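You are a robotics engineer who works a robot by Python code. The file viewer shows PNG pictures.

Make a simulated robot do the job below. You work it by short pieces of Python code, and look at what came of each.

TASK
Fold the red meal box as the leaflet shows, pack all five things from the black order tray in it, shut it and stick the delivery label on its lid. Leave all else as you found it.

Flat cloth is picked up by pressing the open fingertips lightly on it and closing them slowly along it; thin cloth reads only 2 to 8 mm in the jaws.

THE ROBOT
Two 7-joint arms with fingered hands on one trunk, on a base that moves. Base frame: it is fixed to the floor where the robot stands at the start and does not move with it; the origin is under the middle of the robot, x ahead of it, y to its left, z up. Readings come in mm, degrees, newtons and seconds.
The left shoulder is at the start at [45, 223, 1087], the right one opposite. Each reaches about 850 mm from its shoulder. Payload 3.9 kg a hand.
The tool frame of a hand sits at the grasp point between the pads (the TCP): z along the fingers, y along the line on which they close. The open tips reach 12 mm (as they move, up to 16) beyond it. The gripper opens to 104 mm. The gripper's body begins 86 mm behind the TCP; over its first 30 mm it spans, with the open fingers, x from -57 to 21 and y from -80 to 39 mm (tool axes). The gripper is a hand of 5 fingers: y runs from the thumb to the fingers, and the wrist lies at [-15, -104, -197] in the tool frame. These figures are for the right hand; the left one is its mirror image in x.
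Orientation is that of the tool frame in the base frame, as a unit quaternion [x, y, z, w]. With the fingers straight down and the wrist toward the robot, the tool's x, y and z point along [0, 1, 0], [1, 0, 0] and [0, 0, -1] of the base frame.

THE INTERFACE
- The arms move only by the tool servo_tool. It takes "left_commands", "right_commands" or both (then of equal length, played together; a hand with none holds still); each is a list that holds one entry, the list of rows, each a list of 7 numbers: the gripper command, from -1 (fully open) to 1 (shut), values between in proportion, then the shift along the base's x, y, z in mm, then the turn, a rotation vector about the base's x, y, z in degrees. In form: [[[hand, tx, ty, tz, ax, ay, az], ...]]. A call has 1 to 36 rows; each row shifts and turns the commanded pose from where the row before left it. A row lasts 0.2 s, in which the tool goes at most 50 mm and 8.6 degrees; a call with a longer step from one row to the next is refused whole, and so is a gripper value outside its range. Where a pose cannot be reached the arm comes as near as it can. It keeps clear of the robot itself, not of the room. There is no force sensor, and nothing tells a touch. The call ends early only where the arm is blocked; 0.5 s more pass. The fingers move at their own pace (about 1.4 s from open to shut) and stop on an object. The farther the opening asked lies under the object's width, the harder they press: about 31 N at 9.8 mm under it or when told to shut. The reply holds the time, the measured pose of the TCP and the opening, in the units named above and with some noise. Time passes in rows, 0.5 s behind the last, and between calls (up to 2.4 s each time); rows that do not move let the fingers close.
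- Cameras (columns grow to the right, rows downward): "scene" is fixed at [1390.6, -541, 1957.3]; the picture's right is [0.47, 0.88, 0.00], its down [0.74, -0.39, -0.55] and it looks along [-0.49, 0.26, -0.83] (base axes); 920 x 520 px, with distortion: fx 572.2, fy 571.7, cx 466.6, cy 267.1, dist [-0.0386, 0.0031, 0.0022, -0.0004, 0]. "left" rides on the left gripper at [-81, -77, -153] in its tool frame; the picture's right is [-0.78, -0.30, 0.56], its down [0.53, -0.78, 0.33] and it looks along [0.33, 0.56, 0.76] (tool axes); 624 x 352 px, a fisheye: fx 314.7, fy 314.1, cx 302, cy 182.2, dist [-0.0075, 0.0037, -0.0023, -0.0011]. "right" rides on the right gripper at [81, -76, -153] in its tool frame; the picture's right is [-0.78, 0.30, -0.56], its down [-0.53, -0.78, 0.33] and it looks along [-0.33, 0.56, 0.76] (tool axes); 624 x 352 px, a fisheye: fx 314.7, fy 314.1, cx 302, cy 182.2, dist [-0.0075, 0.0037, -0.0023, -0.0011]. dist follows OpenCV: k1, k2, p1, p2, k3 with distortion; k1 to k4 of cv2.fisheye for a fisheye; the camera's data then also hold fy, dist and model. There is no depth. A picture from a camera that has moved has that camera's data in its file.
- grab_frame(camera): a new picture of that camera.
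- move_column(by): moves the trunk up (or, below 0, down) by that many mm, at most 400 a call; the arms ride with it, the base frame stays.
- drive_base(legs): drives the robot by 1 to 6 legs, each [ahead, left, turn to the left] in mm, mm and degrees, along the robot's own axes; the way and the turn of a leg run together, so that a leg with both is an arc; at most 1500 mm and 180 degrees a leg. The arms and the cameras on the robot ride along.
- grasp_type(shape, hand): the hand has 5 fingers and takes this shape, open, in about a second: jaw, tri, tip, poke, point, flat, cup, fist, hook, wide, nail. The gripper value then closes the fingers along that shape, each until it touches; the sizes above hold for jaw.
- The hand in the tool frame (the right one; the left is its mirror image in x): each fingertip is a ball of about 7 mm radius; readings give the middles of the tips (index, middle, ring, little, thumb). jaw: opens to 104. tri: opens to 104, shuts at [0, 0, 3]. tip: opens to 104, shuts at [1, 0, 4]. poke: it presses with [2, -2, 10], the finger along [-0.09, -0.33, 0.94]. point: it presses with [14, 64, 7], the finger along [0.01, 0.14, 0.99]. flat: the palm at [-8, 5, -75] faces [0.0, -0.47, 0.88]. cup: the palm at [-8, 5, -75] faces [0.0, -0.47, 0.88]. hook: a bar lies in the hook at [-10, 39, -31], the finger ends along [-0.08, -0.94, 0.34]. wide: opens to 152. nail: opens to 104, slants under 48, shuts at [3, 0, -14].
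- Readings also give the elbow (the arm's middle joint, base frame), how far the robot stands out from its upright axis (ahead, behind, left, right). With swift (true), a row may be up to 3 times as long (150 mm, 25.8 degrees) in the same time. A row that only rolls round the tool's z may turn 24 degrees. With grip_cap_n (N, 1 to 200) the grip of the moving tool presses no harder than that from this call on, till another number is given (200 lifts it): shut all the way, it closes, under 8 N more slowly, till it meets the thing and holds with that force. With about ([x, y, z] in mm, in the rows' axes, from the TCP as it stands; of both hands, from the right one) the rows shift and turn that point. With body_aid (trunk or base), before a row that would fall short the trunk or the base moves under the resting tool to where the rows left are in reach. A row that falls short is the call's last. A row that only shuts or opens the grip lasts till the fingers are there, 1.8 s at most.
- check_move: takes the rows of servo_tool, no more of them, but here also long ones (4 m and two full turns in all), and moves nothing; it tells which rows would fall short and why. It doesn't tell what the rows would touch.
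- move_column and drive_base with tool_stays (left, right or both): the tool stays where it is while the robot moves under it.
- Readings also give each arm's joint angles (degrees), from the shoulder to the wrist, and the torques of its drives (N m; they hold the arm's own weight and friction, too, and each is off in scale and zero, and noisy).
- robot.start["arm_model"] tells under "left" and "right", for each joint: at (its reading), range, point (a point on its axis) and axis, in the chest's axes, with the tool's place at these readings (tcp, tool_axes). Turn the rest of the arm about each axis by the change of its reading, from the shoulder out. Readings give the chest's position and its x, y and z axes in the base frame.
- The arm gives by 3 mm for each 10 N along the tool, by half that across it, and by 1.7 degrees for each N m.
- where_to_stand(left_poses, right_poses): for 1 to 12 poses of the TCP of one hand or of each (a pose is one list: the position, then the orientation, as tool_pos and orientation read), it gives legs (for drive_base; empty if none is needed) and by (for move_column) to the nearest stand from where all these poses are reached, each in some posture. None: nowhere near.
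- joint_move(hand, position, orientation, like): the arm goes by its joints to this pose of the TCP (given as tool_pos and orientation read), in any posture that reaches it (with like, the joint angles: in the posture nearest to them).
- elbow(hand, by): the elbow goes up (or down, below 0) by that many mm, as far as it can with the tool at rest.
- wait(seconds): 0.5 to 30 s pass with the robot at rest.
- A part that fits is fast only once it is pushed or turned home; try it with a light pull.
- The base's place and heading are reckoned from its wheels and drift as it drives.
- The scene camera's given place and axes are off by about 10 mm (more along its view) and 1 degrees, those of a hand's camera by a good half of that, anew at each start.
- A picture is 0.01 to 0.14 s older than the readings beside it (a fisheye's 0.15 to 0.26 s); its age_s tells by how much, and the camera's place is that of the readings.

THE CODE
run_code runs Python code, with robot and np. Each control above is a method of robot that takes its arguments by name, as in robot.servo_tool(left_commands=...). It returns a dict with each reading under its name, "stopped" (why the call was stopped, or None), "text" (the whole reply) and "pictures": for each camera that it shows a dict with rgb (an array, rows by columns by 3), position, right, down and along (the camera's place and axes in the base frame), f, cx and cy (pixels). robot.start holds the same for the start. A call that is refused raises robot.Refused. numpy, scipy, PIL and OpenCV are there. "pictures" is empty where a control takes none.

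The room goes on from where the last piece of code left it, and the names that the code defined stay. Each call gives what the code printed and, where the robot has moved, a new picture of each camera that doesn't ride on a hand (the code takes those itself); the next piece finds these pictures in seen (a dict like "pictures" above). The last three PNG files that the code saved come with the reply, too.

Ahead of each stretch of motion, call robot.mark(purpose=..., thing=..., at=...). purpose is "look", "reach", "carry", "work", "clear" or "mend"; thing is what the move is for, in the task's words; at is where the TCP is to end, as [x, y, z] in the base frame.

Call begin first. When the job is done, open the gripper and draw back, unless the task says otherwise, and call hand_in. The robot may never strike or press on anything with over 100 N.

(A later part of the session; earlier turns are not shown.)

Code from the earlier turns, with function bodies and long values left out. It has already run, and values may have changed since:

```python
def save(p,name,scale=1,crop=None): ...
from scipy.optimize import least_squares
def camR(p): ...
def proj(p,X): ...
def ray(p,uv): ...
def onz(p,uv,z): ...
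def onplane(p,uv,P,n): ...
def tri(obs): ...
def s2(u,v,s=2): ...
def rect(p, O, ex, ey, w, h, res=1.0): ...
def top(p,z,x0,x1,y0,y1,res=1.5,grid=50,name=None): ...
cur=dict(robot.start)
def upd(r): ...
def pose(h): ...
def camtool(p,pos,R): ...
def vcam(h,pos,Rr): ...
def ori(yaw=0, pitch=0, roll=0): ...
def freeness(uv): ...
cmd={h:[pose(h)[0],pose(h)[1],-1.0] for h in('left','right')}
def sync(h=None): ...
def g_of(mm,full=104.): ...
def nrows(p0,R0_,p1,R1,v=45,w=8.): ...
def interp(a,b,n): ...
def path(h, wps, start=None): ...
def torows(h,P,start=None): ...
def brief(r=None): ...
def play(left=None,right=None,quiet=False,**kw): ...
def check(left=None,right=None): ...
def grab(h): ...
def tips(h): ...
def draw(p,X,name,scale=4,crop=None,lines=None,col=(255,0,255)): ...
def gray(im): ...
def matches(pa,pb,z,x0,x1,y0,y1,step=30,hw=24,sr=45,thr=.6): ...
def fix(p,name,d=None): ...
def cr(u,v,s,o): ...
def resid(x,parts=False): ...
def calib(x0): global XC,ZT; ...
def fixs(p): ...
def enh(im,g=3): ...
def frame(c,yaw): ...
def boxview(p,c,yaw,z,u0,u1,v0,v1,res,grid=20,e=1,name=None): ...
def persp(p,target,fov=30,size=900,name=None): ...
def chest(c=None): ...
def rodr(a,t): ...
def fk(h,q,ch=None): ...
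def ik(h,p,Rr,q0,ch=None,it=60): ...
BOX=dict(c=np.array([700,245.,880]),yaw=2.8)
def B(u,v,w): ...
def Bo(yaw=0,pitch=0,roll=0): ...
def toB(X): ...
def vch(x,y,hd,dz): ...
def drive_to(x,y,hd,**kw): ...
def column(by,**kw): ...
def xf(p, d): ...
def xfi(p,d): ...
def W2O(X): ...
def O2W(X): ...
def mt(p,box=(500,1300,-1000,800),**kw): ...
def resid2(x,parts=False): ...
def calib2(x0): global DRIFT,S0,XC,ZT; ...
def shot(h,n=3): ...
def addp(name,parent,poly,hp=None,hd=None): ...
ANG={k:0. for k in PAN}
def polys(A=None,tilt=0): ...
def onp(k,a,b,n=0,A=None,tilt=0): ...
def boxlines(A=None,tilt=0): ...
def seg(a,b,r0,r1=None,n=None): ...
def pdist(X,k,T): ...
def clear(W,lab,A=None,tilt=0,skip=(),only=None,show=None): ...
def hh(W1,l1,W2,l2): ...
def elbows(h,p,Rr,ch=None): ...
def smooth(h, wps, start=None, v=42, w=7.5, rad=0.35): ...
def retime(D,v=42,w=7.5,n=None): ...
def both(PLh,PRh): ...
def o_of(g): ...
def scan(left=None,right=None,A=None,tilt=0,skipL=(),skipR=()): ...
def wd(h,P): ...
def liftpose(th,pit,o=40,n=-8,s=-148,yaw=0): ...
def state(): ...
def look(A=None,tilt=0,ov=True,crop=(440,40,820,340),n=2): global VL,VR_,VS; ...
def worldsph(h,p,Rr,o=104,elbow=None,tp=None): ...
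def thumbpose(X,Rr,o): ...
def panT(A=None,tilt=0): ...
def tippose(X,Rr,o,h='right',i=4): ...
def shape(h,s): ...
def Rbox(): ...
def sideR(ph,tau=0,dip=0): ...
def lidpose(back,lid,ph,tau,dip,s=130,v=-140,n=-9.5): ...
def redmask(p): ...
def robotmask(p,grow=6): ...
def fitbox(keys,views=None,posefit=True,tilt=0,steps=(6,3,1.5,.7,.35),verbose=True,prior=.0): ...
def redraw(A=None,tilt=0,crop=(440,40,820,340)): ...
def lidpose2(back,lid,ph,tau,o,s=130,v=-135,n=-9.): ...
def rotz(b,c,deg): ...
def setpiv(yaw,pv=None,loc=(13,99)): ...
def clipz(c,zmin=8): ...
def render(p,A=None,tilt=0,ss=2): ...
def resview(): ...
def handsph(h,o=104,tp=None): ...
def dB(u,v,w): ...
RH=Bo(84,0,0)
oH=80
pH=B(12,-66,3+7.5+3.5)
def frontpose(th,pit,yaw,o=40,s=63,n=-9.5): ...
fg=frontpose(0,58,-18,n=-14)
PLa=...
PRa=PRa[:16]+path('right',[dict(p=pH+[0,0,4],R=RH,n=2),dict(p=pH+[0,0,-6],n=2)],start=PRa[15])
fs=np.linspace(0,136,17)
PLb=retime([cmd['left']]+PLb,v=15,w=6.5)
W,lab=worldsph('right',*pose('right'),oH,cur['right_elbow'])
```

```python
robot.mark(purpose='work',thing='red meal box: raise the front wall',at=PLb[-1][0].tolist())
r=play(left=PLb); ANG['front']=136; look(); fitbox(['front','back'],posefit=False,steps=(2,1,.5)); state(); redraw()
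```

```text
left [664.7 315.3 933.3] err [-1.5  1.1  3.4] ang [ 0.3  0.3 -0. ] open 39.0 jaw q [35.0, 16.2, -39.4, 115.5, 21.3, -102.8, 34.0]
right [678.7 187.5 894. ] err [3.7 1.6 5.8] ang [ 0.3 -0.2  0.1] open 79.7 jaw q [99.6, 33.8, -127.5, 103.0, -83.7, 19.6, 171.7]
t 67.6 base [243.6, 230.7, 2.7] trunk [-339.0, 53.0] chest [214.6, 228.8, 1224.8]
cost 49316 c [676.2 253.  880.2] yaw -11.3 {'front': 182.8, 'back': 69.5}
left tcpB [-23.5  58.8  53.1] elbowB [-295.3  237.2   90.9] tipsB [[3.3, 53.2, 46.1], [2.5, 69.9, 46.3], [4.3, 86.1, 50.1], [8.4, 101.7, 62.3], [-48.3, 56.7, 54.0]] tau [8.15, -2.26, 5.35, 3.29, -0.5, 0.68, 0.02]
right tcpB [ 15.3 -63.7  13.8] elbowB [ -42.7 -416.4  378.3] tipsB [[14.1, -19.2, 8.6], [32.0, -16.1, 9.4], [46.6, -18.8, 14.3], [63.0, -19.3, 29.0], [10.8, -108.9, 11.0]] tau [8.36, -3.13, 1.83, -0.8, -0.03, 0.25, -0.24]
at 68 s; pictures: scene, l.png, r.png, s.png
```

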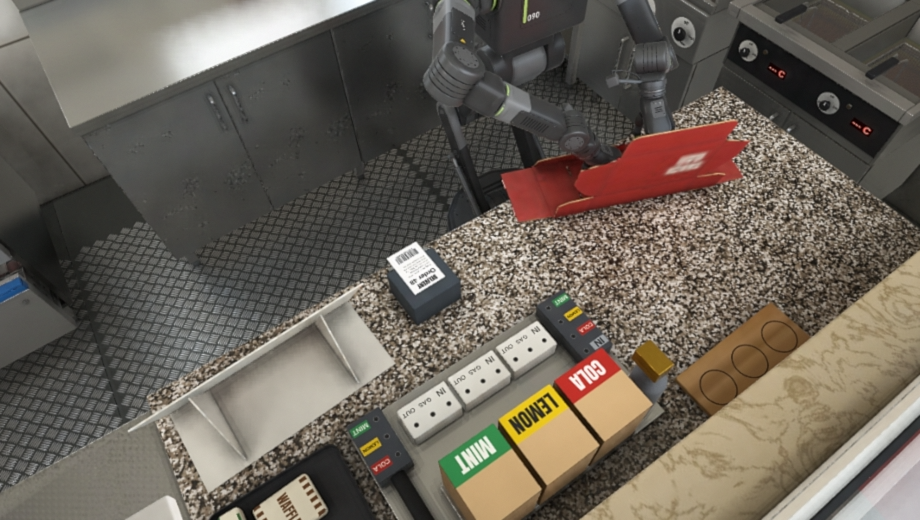

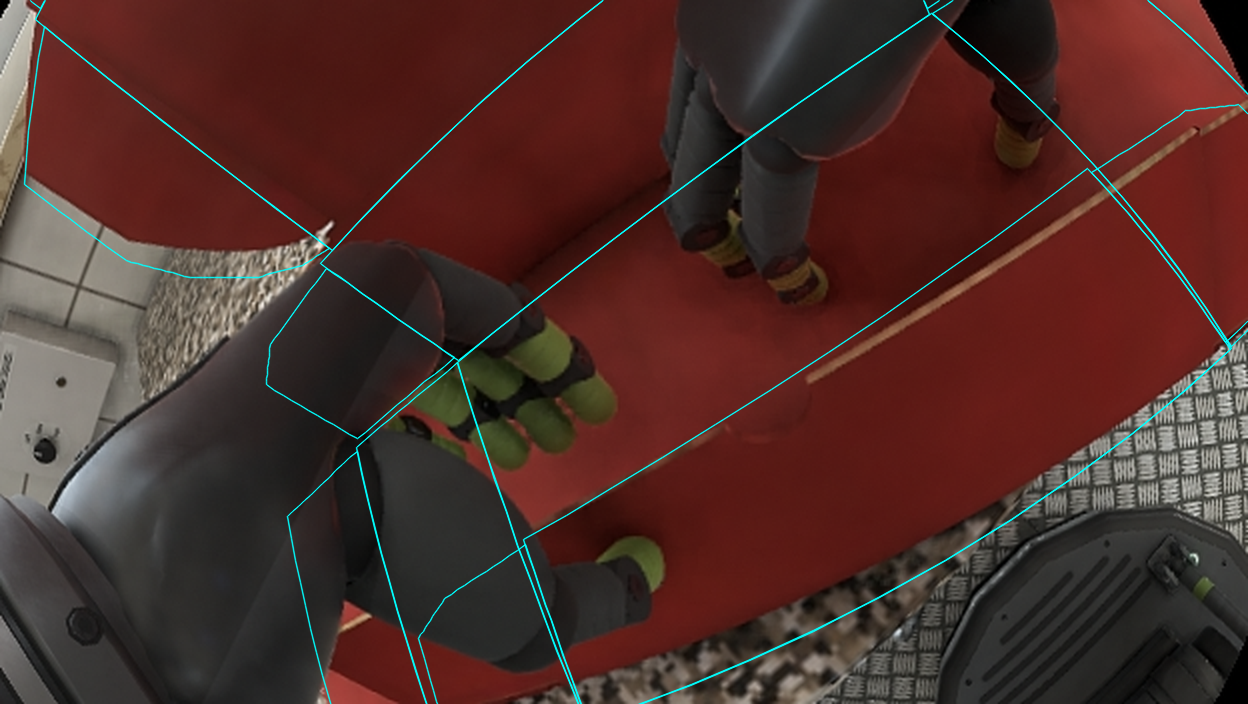

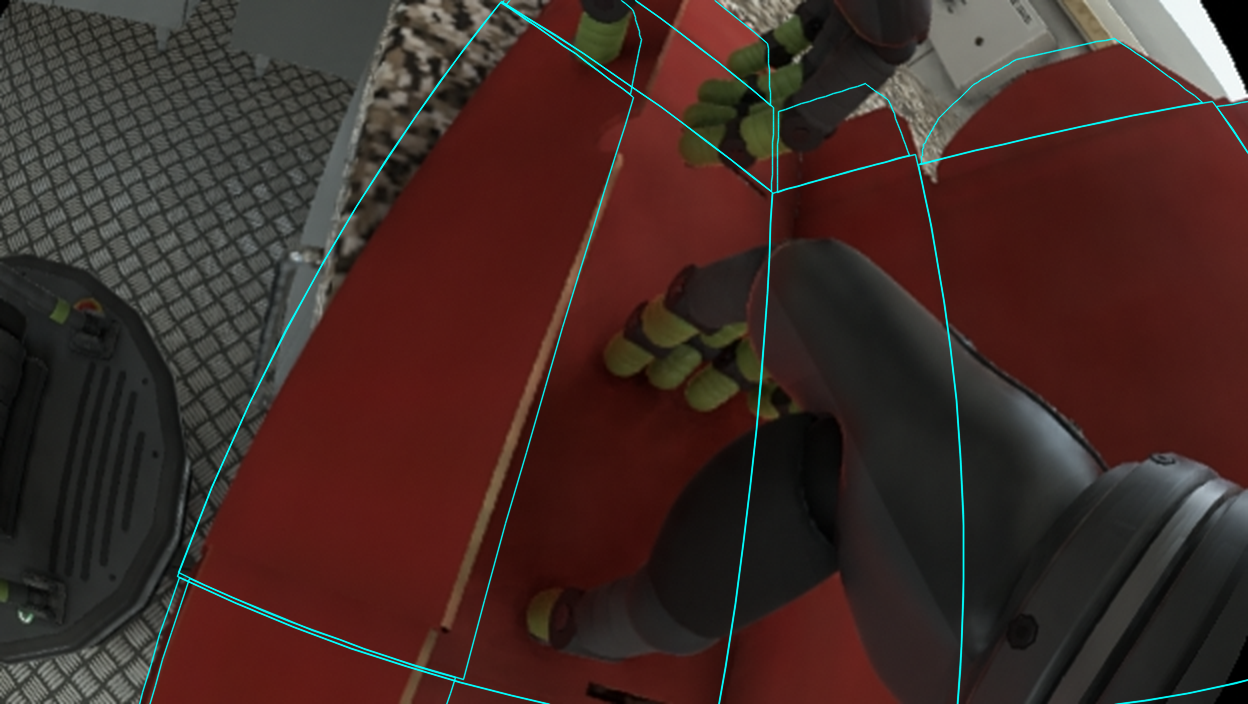

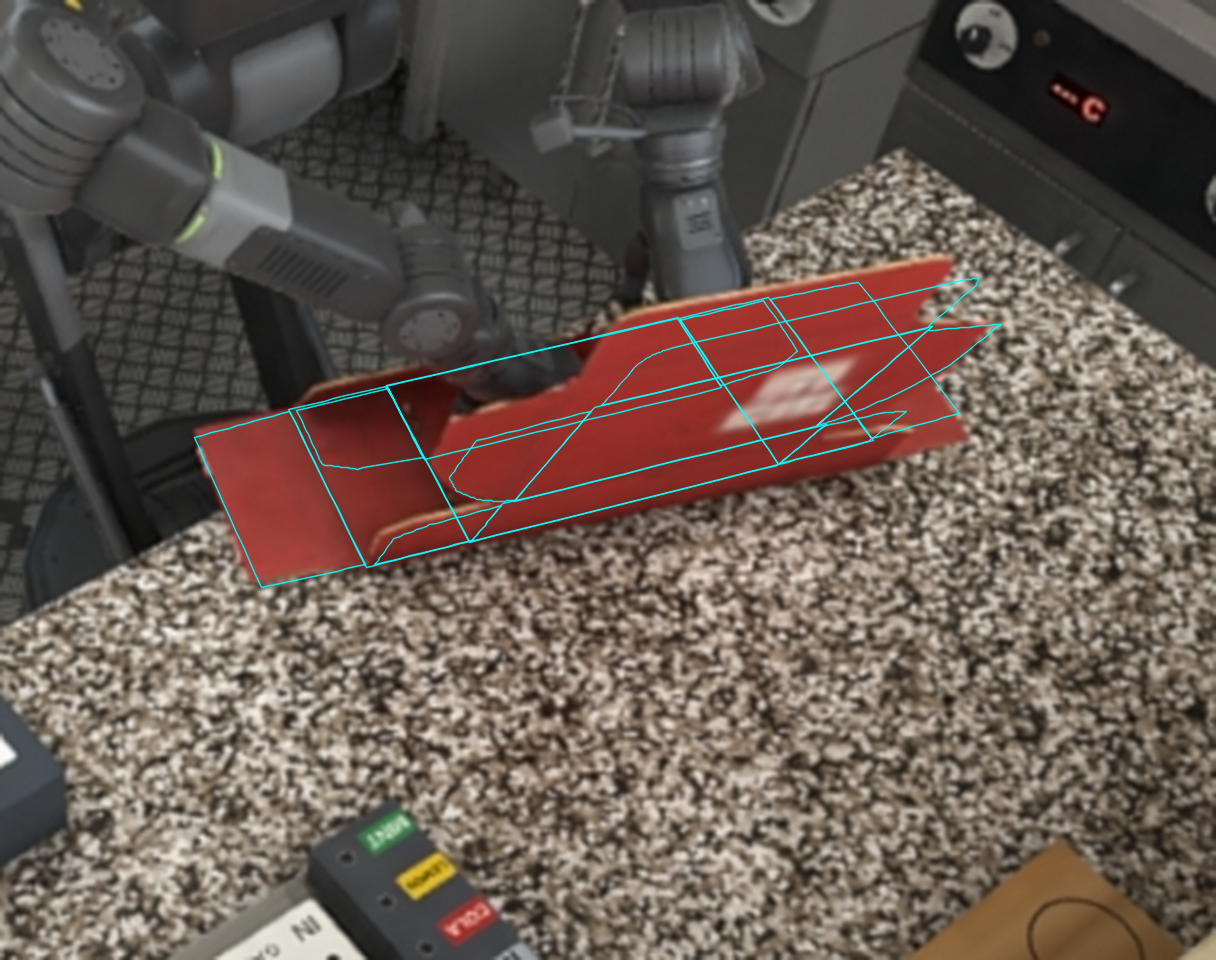

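```python
def S_(u,v,crop=(440,40),s=3.2): return cr(u,v,s,crop)
def fitpts(obs,keys,posefit=True,pw=.02):
    c0=BOX['c'].copy(); y0=BOX['yaw']; a0=np.array([ANG[k] for k in keys],float)
    def setx(x):
        BOX['c']=c0+[x[0],x[1],0]; BOX['yaw']=y0+x[2]
        for k,v in zip(keys,a0+x[3:]): ANG[k]=float(v)
    def f(x):
        setx(x); T=panT(); out=[]
        for p,k,a,uv in obs:
            Rm,t=T[k]; r=ray(p,uv)[0]; a=np.array(a,float)
            if a.ndim==1:
                X=Rm@np.r_[a,0][:3]+t; d=X-p['position']; e=np.cross(r,d); out+=list(e/(2.5 if p['model']!='fisheye' else 1.))
            else:
                X0=Rm@np.r_[a[0],0][:3]+t; X1=Rm@np.r_[a[1],0][:3]+t; n=np.cross(r,X1-X0); n/=np.linalg.norm(n); out.append((X0-p['position'])@n/(2.5 if p['model']!='fisheye' else 1.))
        return np.r_[out,x[:3]*(pw if posefit else 100),x[3:]*pw]
    r=least_squares(f,np.zeros(3+len(keys)),loss='soft_l1',f_scale=1.5); setx(r.x)
    print('rms',round(float(np.sqrt(np.mean(f(r.x)**2))),2),'c',BOX['c'],'yaw',round(BOX['yaw'],1),{k:round(ANG[k],1) for k in keys})
ANG.update(front=122,back=77)
obs=[(VS,'inR',(80,-301),S_(263,586)),(VS,'inL',(80,301),S_(967,438)),(VS,'inR',(-80,-301),S_(196,430)),
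(VL,'front',(-167.5,-11.5),s2(808,381)),(VL,'front',(-167.5,-132),s2(1198,130)),(VR_,'front',(-167.5,-11.5),s2(621,155)),(VR_,'front',(-167.5,-132),s2(444,630)),
(VR_,'base',(28,-127,1.5),s2(588,688)),(VL,'lid',(169,124),s2(331,224)),(VR_,'lid',(169,124),s2(935,180)),(VS,'tuck',(411,110),S_(948,257)),(VR_,'front',((-86.5,-130,-1.5),(-86.5,130,-1.5)),s2(400,167)),(VL,'front',((-86.5,-130,-1.5),(-86.5,130,-1.5)),s2(800,600))]
fitpts(obs,['front','back']); redraw()
```

```text
rms 1.04 c [686.7 252.8 880.2] yaw -14.6 {'front': 122.5, 'back': 74.9}
at 68 s; pictures: l.png, r.png, s.png
```

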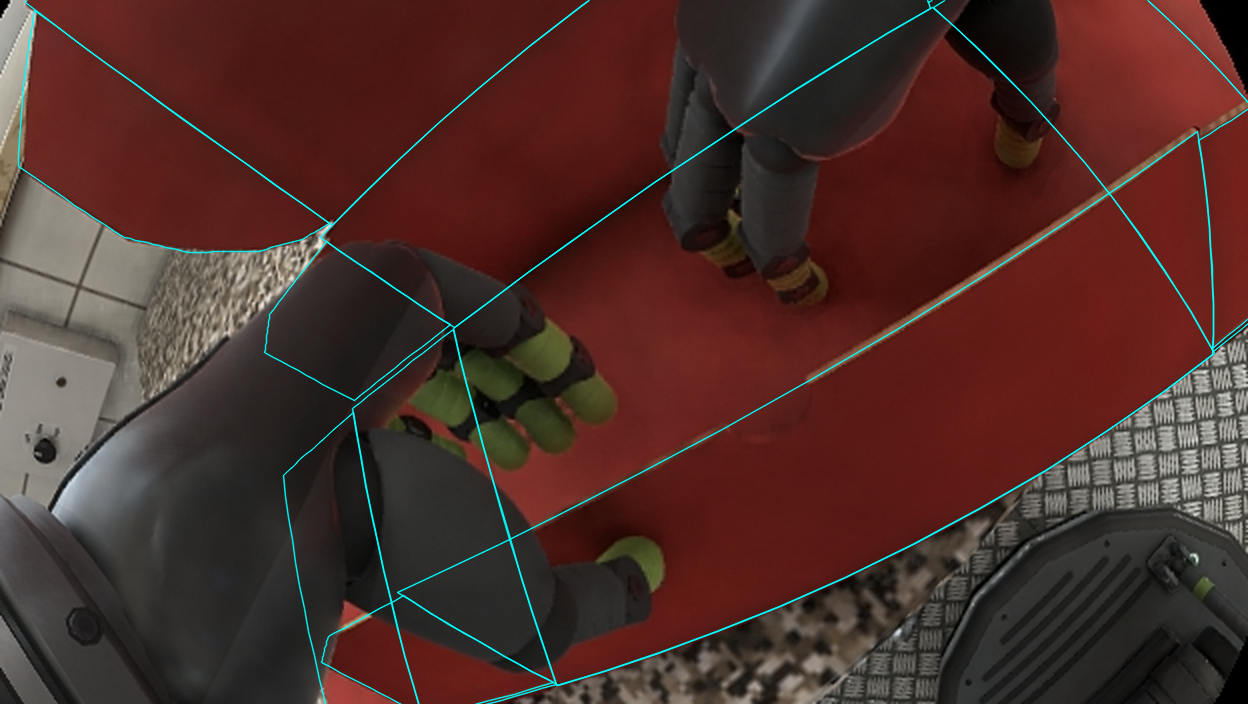

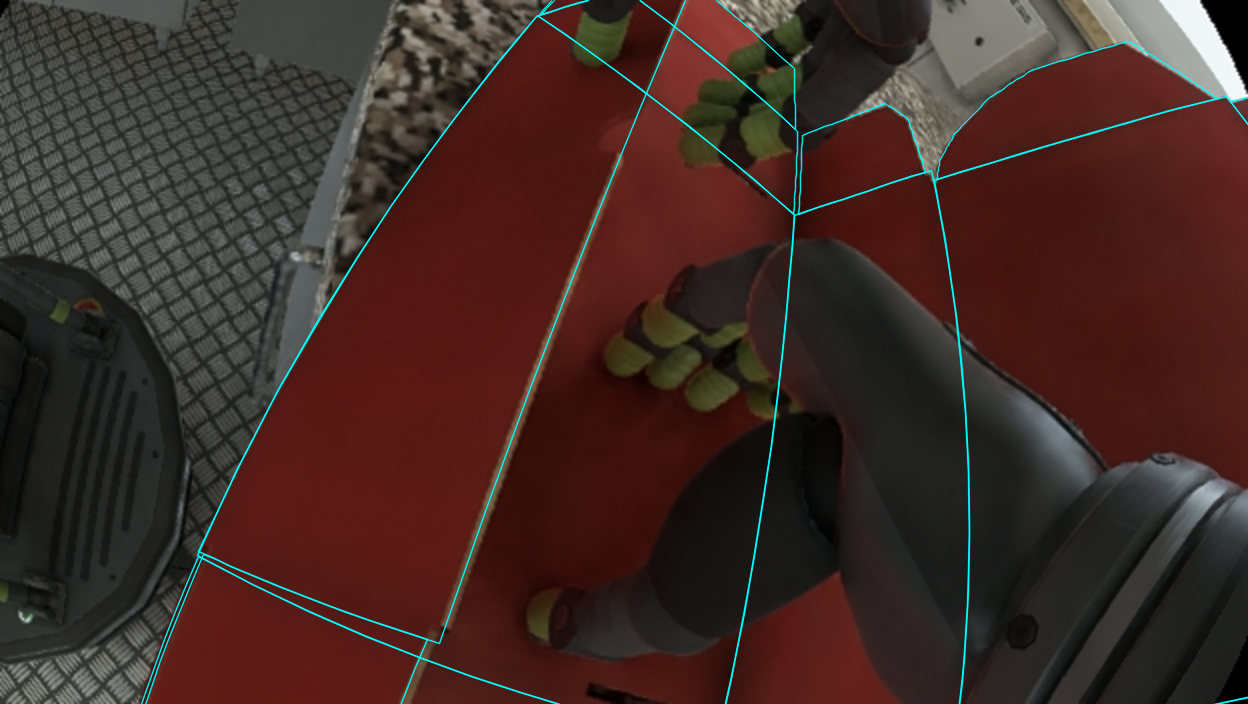

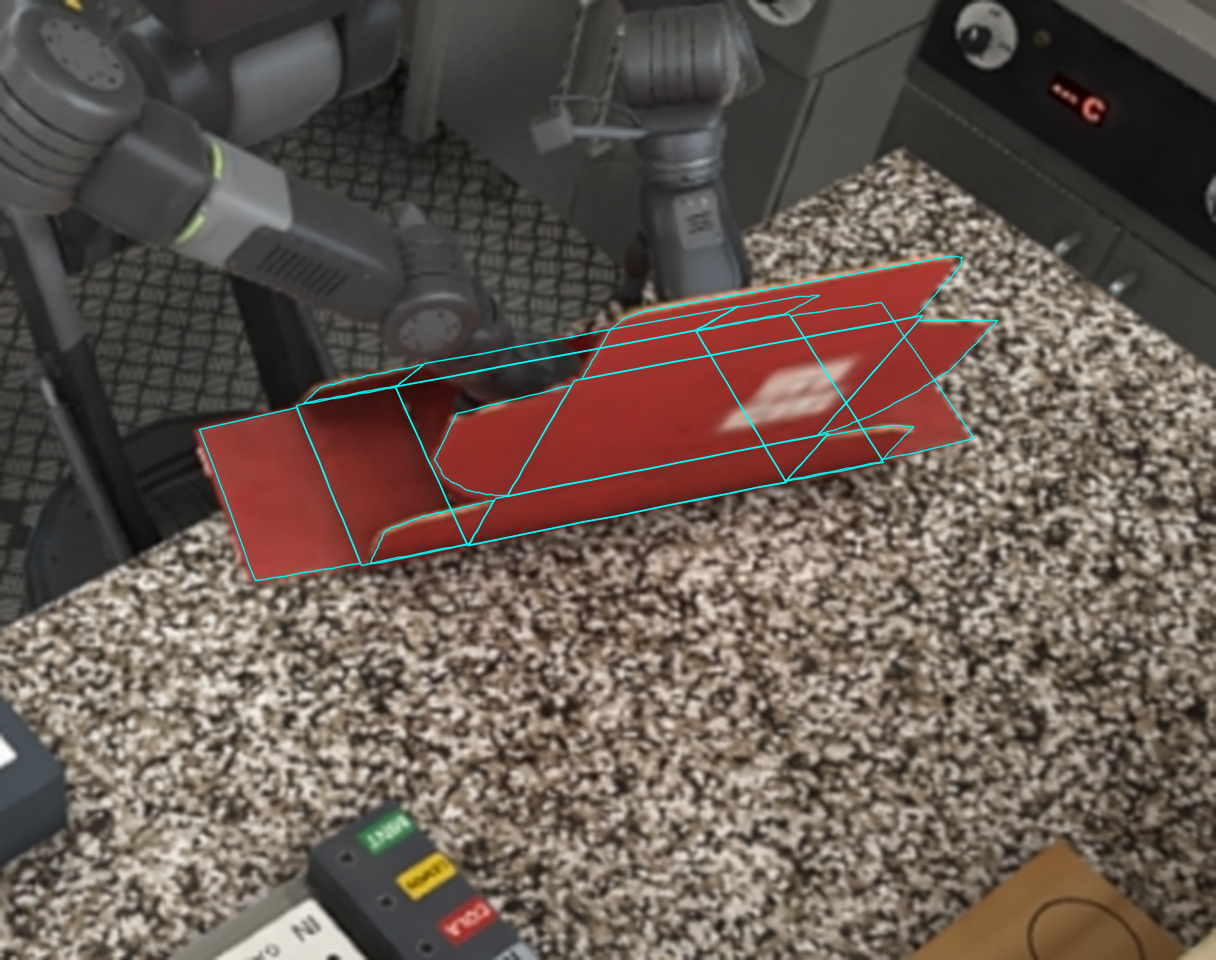

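```python
P=[frontpose(f,-7,2,s=61,n=-8) for f in(130,137,144)]; P+=[P[-1]]*2
W,lab=worldsph('right',*pose('right'),oH,cur['right_elbow']); print([clear(W,lab,dict(front=f),only=['front','feR']) for f in(136,144)],toB(cmd['left'][0]),[toB(b[0]) for b in P])
br=cmd['right']
r=play(left=P,right=[[br[0]+[0,0,-2],br[1],br[2]]]); ANG['front']=142; look(); state()
```

```text
[(19.2, 'thumb', 'front'), (14.7, 'thumb', 'front')] [-35.4  54.2  49.7] [array([-25.3,  59. ,  52.6]), array([-19.3,  59. ,  48.1]), array([-13.8,  59. ,  43. ]), array([-13.8,  59. ,  43. ]), array([-13.8,  59. ,  43. ])]
left [686.3 314.1 926.9] err [-2.   0.8  3.7] ang [0.  0.4 0. ] open 39.4 jaw q [36.9, 15.2, -39.4, 109.8, 22.7, -99.9, 31.3]
right [677.9 188.7 893.8] err [2.9 2.8 7.6] ang [ 0.3 -0.4 -0.1] open 78.8 jaw q [99.8, 33.6, -127.7, 103.0, -84.4, 19.4, 172.5]
t 69.2 base [243.5, 230.7, 2.7] trunk [-339.0, 53.0] chest [214.4, 228.9, 1224.8]
left tcpB [-15.9  59.3  46.7] elbowB [-308.8  213.    97.6] tipsB [[10.9, 54.5, 39.2], [9.6, 71.2, 39.4], [10.9, 87.5, 43.0], [14.6, 103.3, 55.1], [-45.0, 58.0, 46.8]] tau [8.91, -0.24, 6.71, 3.64, -1.84, 0.87, -0.11]
right tcpB [  7.6 -64.2  13.6] elbowB [ -28.3 -420.2  378.3] tipsB [[3.6, -16.6, 9.9], [21.7, -18.1, 10.5], [36.4, -17.6, 14.3], [52.8, -17.2, 29.0], [6.6, -111.7, 10.3]] tau [7.15, -2.59, 1.03, 0.35, -0.03, 0.62, -0.21]
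at 69 s; pictures: scene, l.png, r.png, s.png
```

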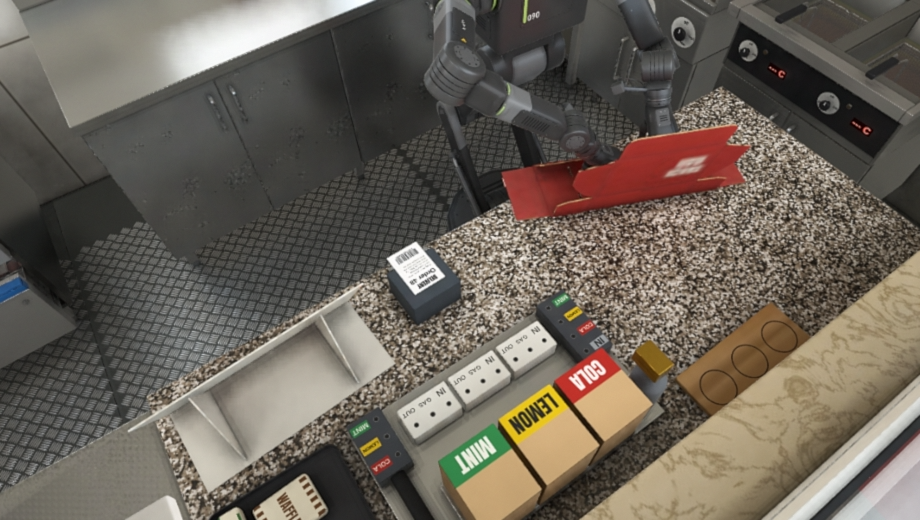

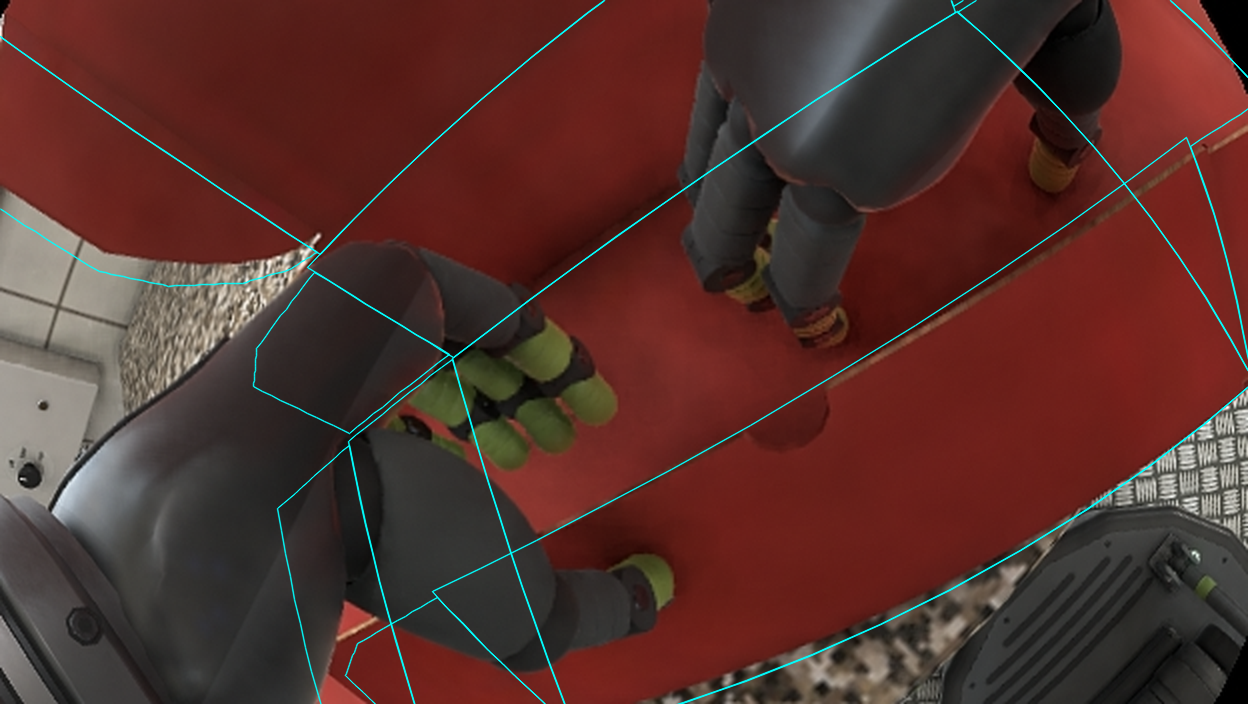

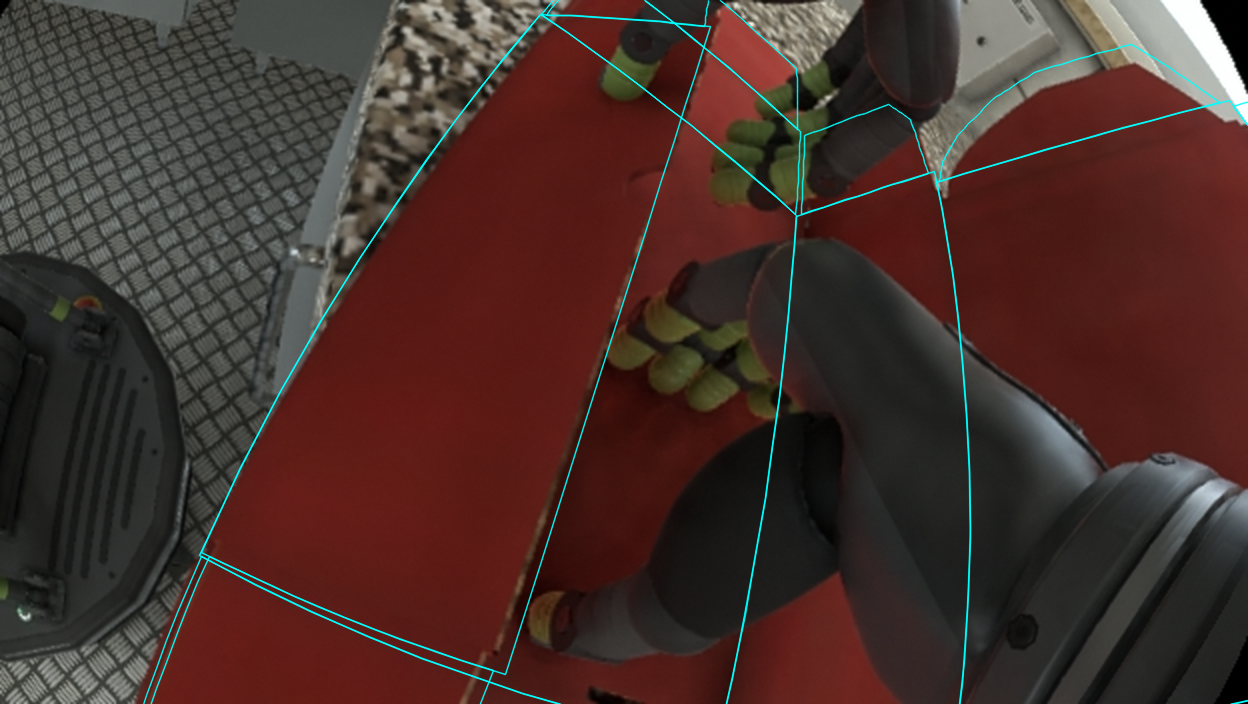

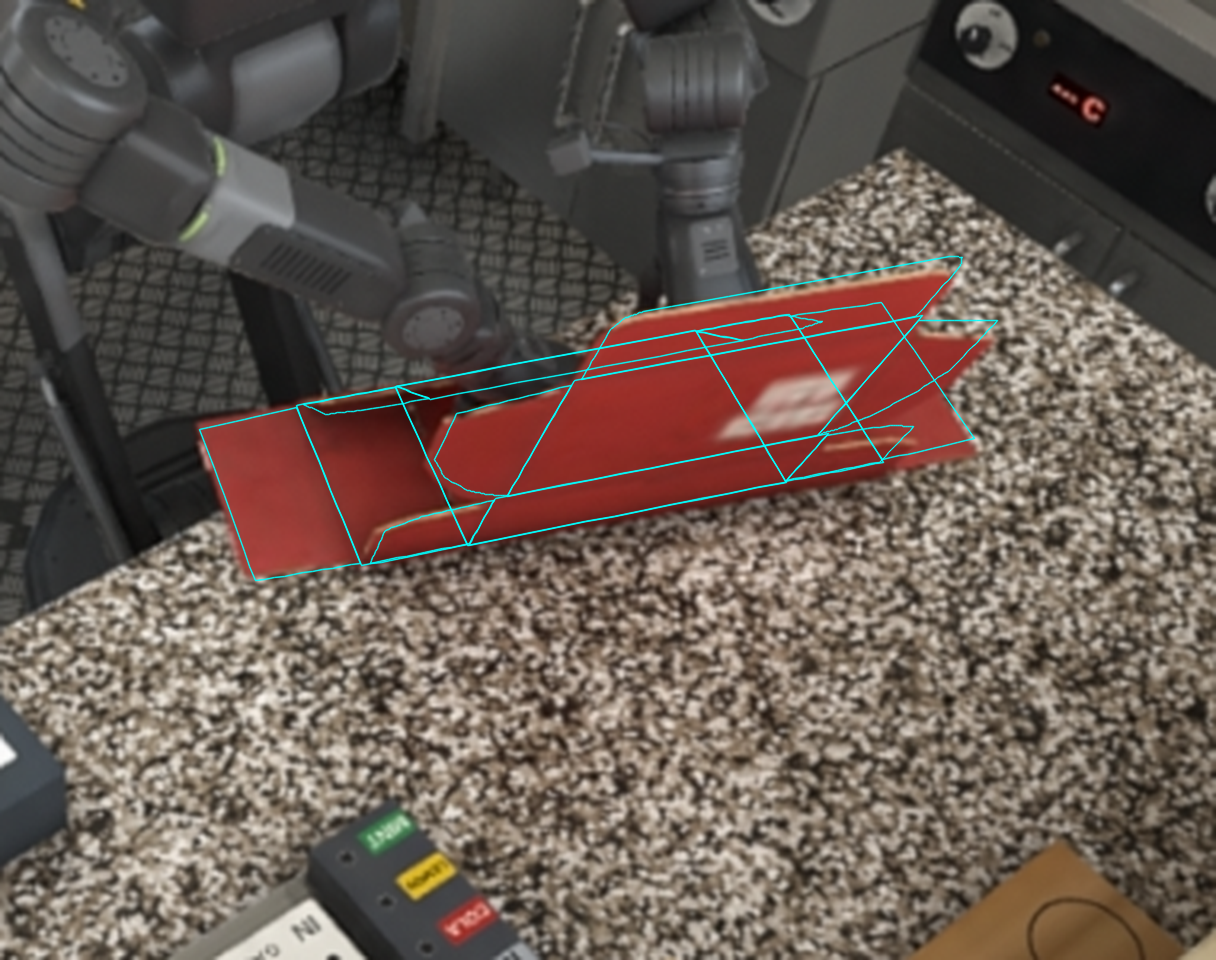

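```python
obs=[(VS,'inR',(80,-301),S_(250,580)),(VS,'inL',(80,301),S_(977,450)),(VS,'inR',(-80,-301),S_(198,425)),
(VL,'front',(-167.5,-11.5),s2(829,386)),(VL,'front',(-167.5,-132),s2(1205,148)),(VR_,'front',(-167.5,-132),s2(495,654)),
(VR_,'base',(28,-127,1.5),s2(590,695)),(VL,'lid',(169,124),s2(319,236)),(VR_,'lid',(169,124),s2(946,197)),(VS,'tuck',(411,110),S_(947,272)),(VR_,'front',((-86.5,-130,-1.5),(-86.5,130,-1.5)),s2(420,185)),(VL,'front',((-86.5,-130,-1.5),(-86.5,130,-1.5)),s2(860,610))]
fitpts(obs,['front','back']); print(cur['left_fingertips'])
```

```text
rms 0.85 c [691.5 251.8 880.2] yaw -16.4 {'front': 133.8, 'back': 74.8}
[[-5.7, 27.4, 4.0], [11.0, 26.6, 3.9], [27.3, 28.0, 0.0], [42.9, 30.7, -12.5], [-0.2, -28.9, 3.7]]
at 69 s; pictures: none, as the robot has not moved
```

```python
P=[frontpose(f,-8,3,s=62,n=-7) for f in(141,147)]; P+=[P[-1]]
print([toB(b[0]) for b in [cmd['left']]+P])
r=play(left=P); ANG['front']=144; look(); state()
```

```text
[array([-20.4,  58.1,  43. ]), array([-14.7,  59.5,  44.7]), array([-10.3,  59.5,  39.8]), array([-10.3,  59.5,  39.8])]
left [696.9 311.4 925.7] err [-1.5 -0.4  5.7] ang [ 0.3  0.2 -0. ] open 38.6 jaw q [38.6, 14.3, -39.4, 106.2, 23.6, -99.4, 29.6]
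right [677.9 188.7 893.9] err [2.9 2.8 7.7] ang [ 0.3 -0.5  0.1] open 78.8 jaw q [99.8, 33.6, -127.8, 103.0, -84.5, 19.3, 172.5]
t 70.1 base [243.5, 230.8, 2.7] trunk [-339.0, 53.0] chest [213.8, 229.4, 1225.1]
left tcpB [-11.6  58.7  45.5] elbowB [-312.1  201.6  102.5] tipsB [[15.2, 54.4, 37.6], [13.5, 71.0, 37.9], [14.6, 87.4, 41.6], [18.3, 103.1, 53.6], [-39.8, 58.4, 46.2]] tau [9.11, -0.89, 5.58, 2.86, -1.67, 1.03, -0.05]
right tcpB [  4.8 -64.4  13.7] elbowB [ -19.7 -422.   379.4] tipsB [[-0.8, -17.0, 10.0], [17.3, -17.9, 10.6], [32.0, -16.9, 14.4], [48.3, -15.9, 29.2], [4.4, -110.4, 10.4]] tau [6.82, -1.82, 0.66, 1.01, 0.02, 0.62, -0.13]
at 70 s; pictures: scene, l.png, r.png, s.png
```

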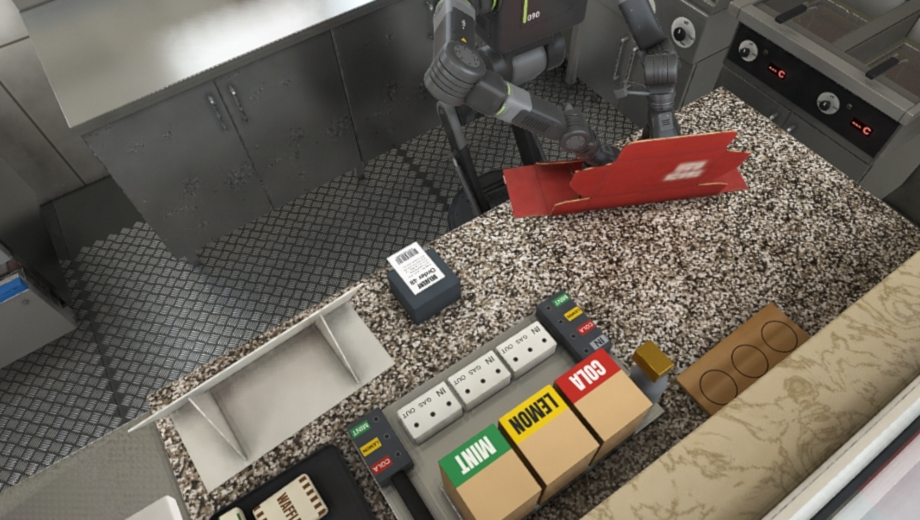

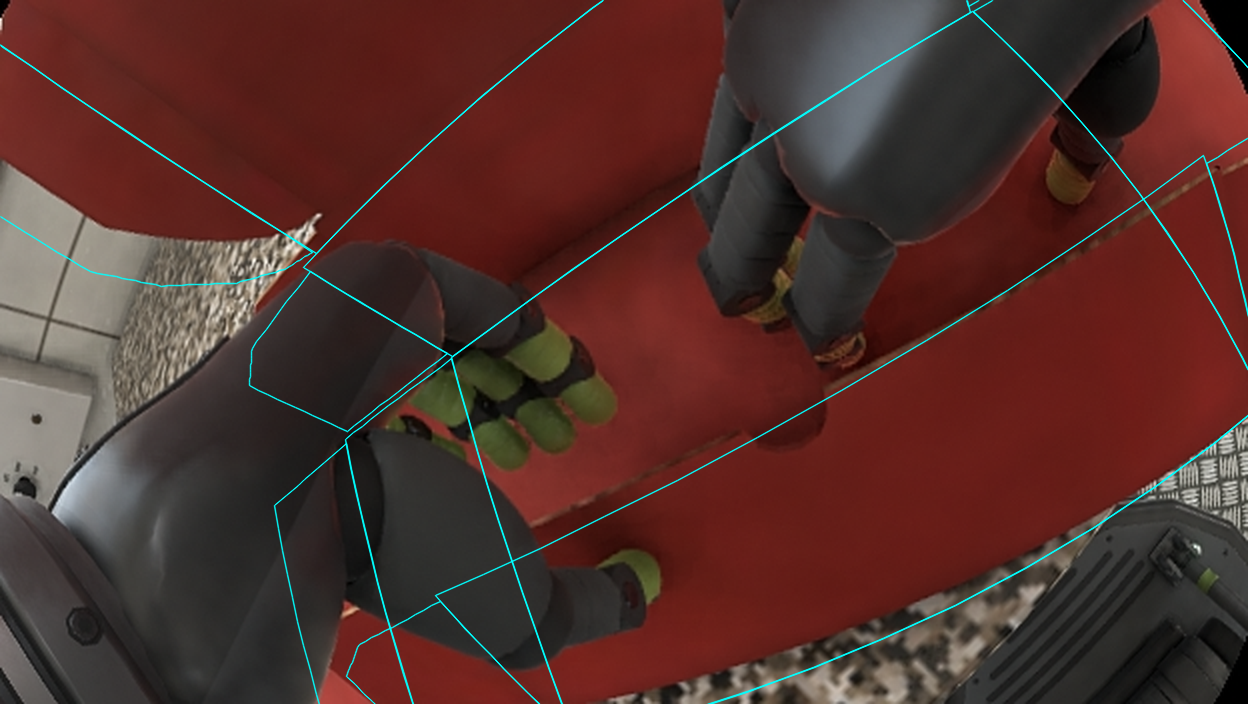

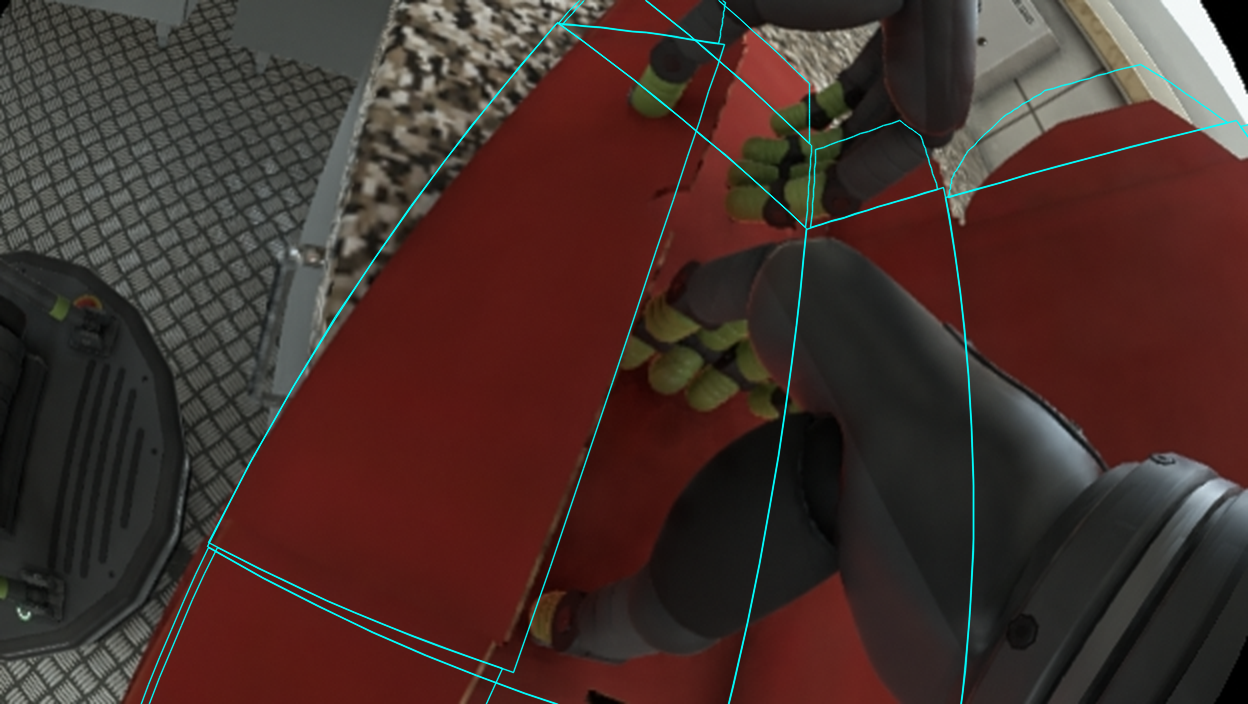

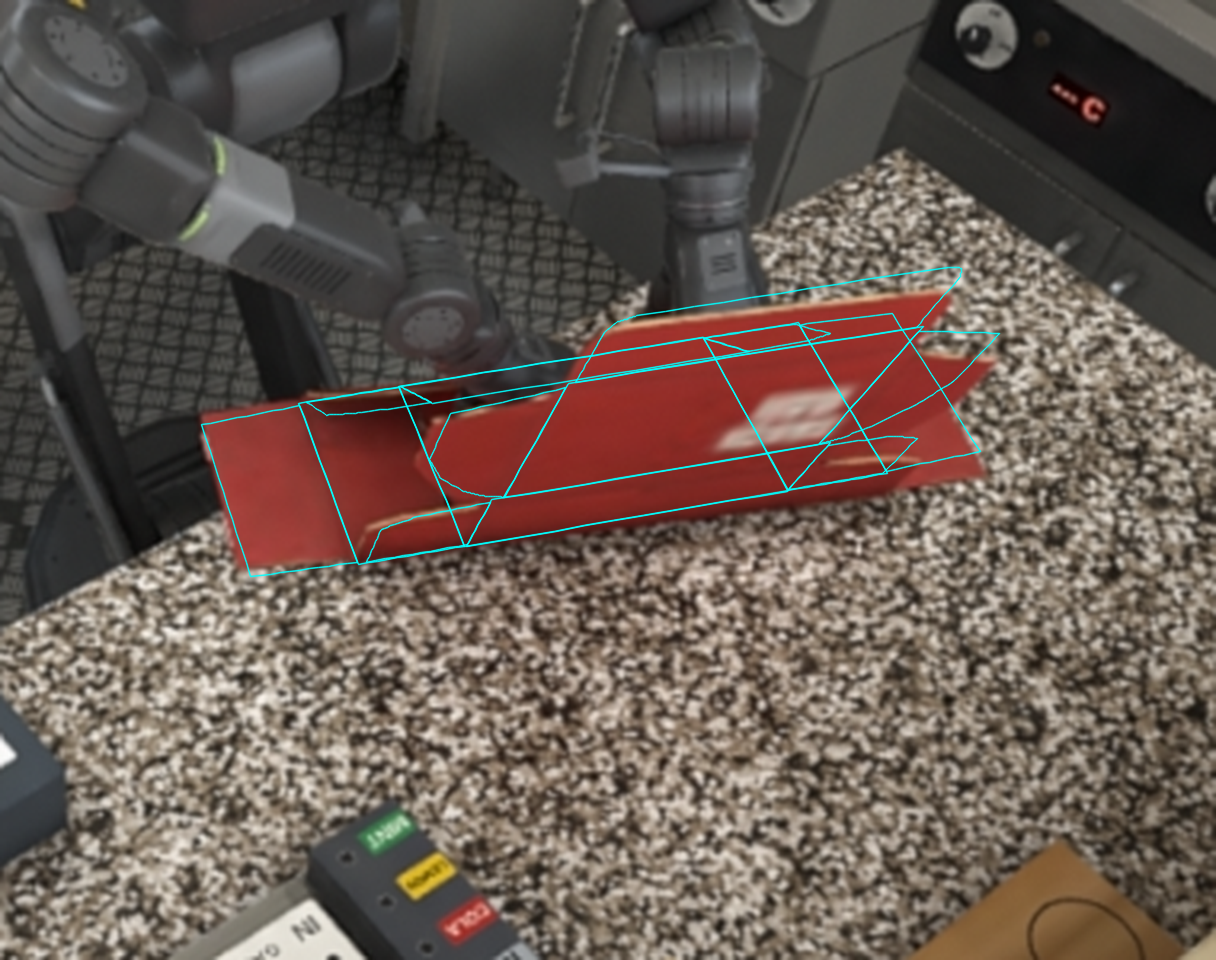

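```python
obs=[(VS,'inR',(80,-301),S_(238,568)),(VS,'inL',(80,301),S_(985,475)),(VS,'inR',(-80,-301),S_(202,412)),
(VL,'front',(-167.5,-11.5),s2(826,390)),(VL,'front',(-167.5,-132),s2(1216,166)),(VR_,'front',(-167.5,-132),s2(500,643)),
(VR_,'base',(28,-127,1.5),s2(590,697)),(VL,'lid',(169,124),s2(320,214)),(VR_,'lid',(169,124),s2(963,223)),(VS,'tuck',(411,110),S_(947,293)),(VR_,'front',((-86.5,-130,-1.5),(-86.5,130,-1.5)),s2(440,185)),(VL,'front',((-86.5,-130,-1.5),(-86.5,130,-1.5)),s2(860,620))]
fitpts(obs,['front','back'])
VLf=float(toB(tips('left')[4])[1]); print(VLf)
P=retime([cmd['left']]+[frontpose(f,p_,y_,o=o,s=62,n=-10) for f,p_,y_,o in((125,-6,4,40),(105,-2,2,48),(88,0,0,56),(72,2,0,60))],v=18)
robot.mark(purpose='clear',thing='red meal box: front wall',at=P[-1][0].tolist())
r=play(left=P); ANG['front']=92; look(); state()
```

```text
rms 0.76 c [698.3 250.4 880.2] yaw -20.0 {'front': 138.2, 'back': 74.1}
54.75728532584533
left [643.7 329.7 941.5] err [-0.7  1.3  0.2] ang [0.1 0.1 0.2] open 60.1 jaw q [29.1, 23.8, -37.6, 126.2, 23.3, -94.3, 29.0]
right [678.4 189.  893.9] err [3.4 3.1 7.7] ang [ 0.3 -0.5  0.1] open 78.8 jaw q [99.9, 33.7, -127.7, 103.2, -84.5, 19.3, 172.5]
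t 72.1 base [243.5, 230.7, 2.7] trunk [-339.0, 53.0] chest [215.0, 229.2, 1225.5]
left tcpB [-78.4  55.8  61.3] elbowB [-396.6  208.7   85.6] tipsB [[-41.3, 49.8, 58.1], [-41.5, 67.4, 59.7], [-41.0, 82.7, 63.3], [-39.7, 98.0, 74.4], [-116.8, 55.7, 57.6]] tau [7.07, -0.04, 5.78, 5.01, -0.54, 0.59, 0.05]
right tcpB [  2.4 -64.5  13.7] elbowB [   0.2 -423.4  379.4] tipsB [[-6.2, -17.6, 10.0], [11.3, -16.6, 11.5], [26.5, -15.4, 14.4], [42.7, -13.4, 29.2], [6.0, -111.8, 10.6]] tau [6.91, -2.52, 0.52, -0.16, 0.02, 0.59, -0.21]
at 72 s; pictures: scene, l.png, r.png, s.png
```

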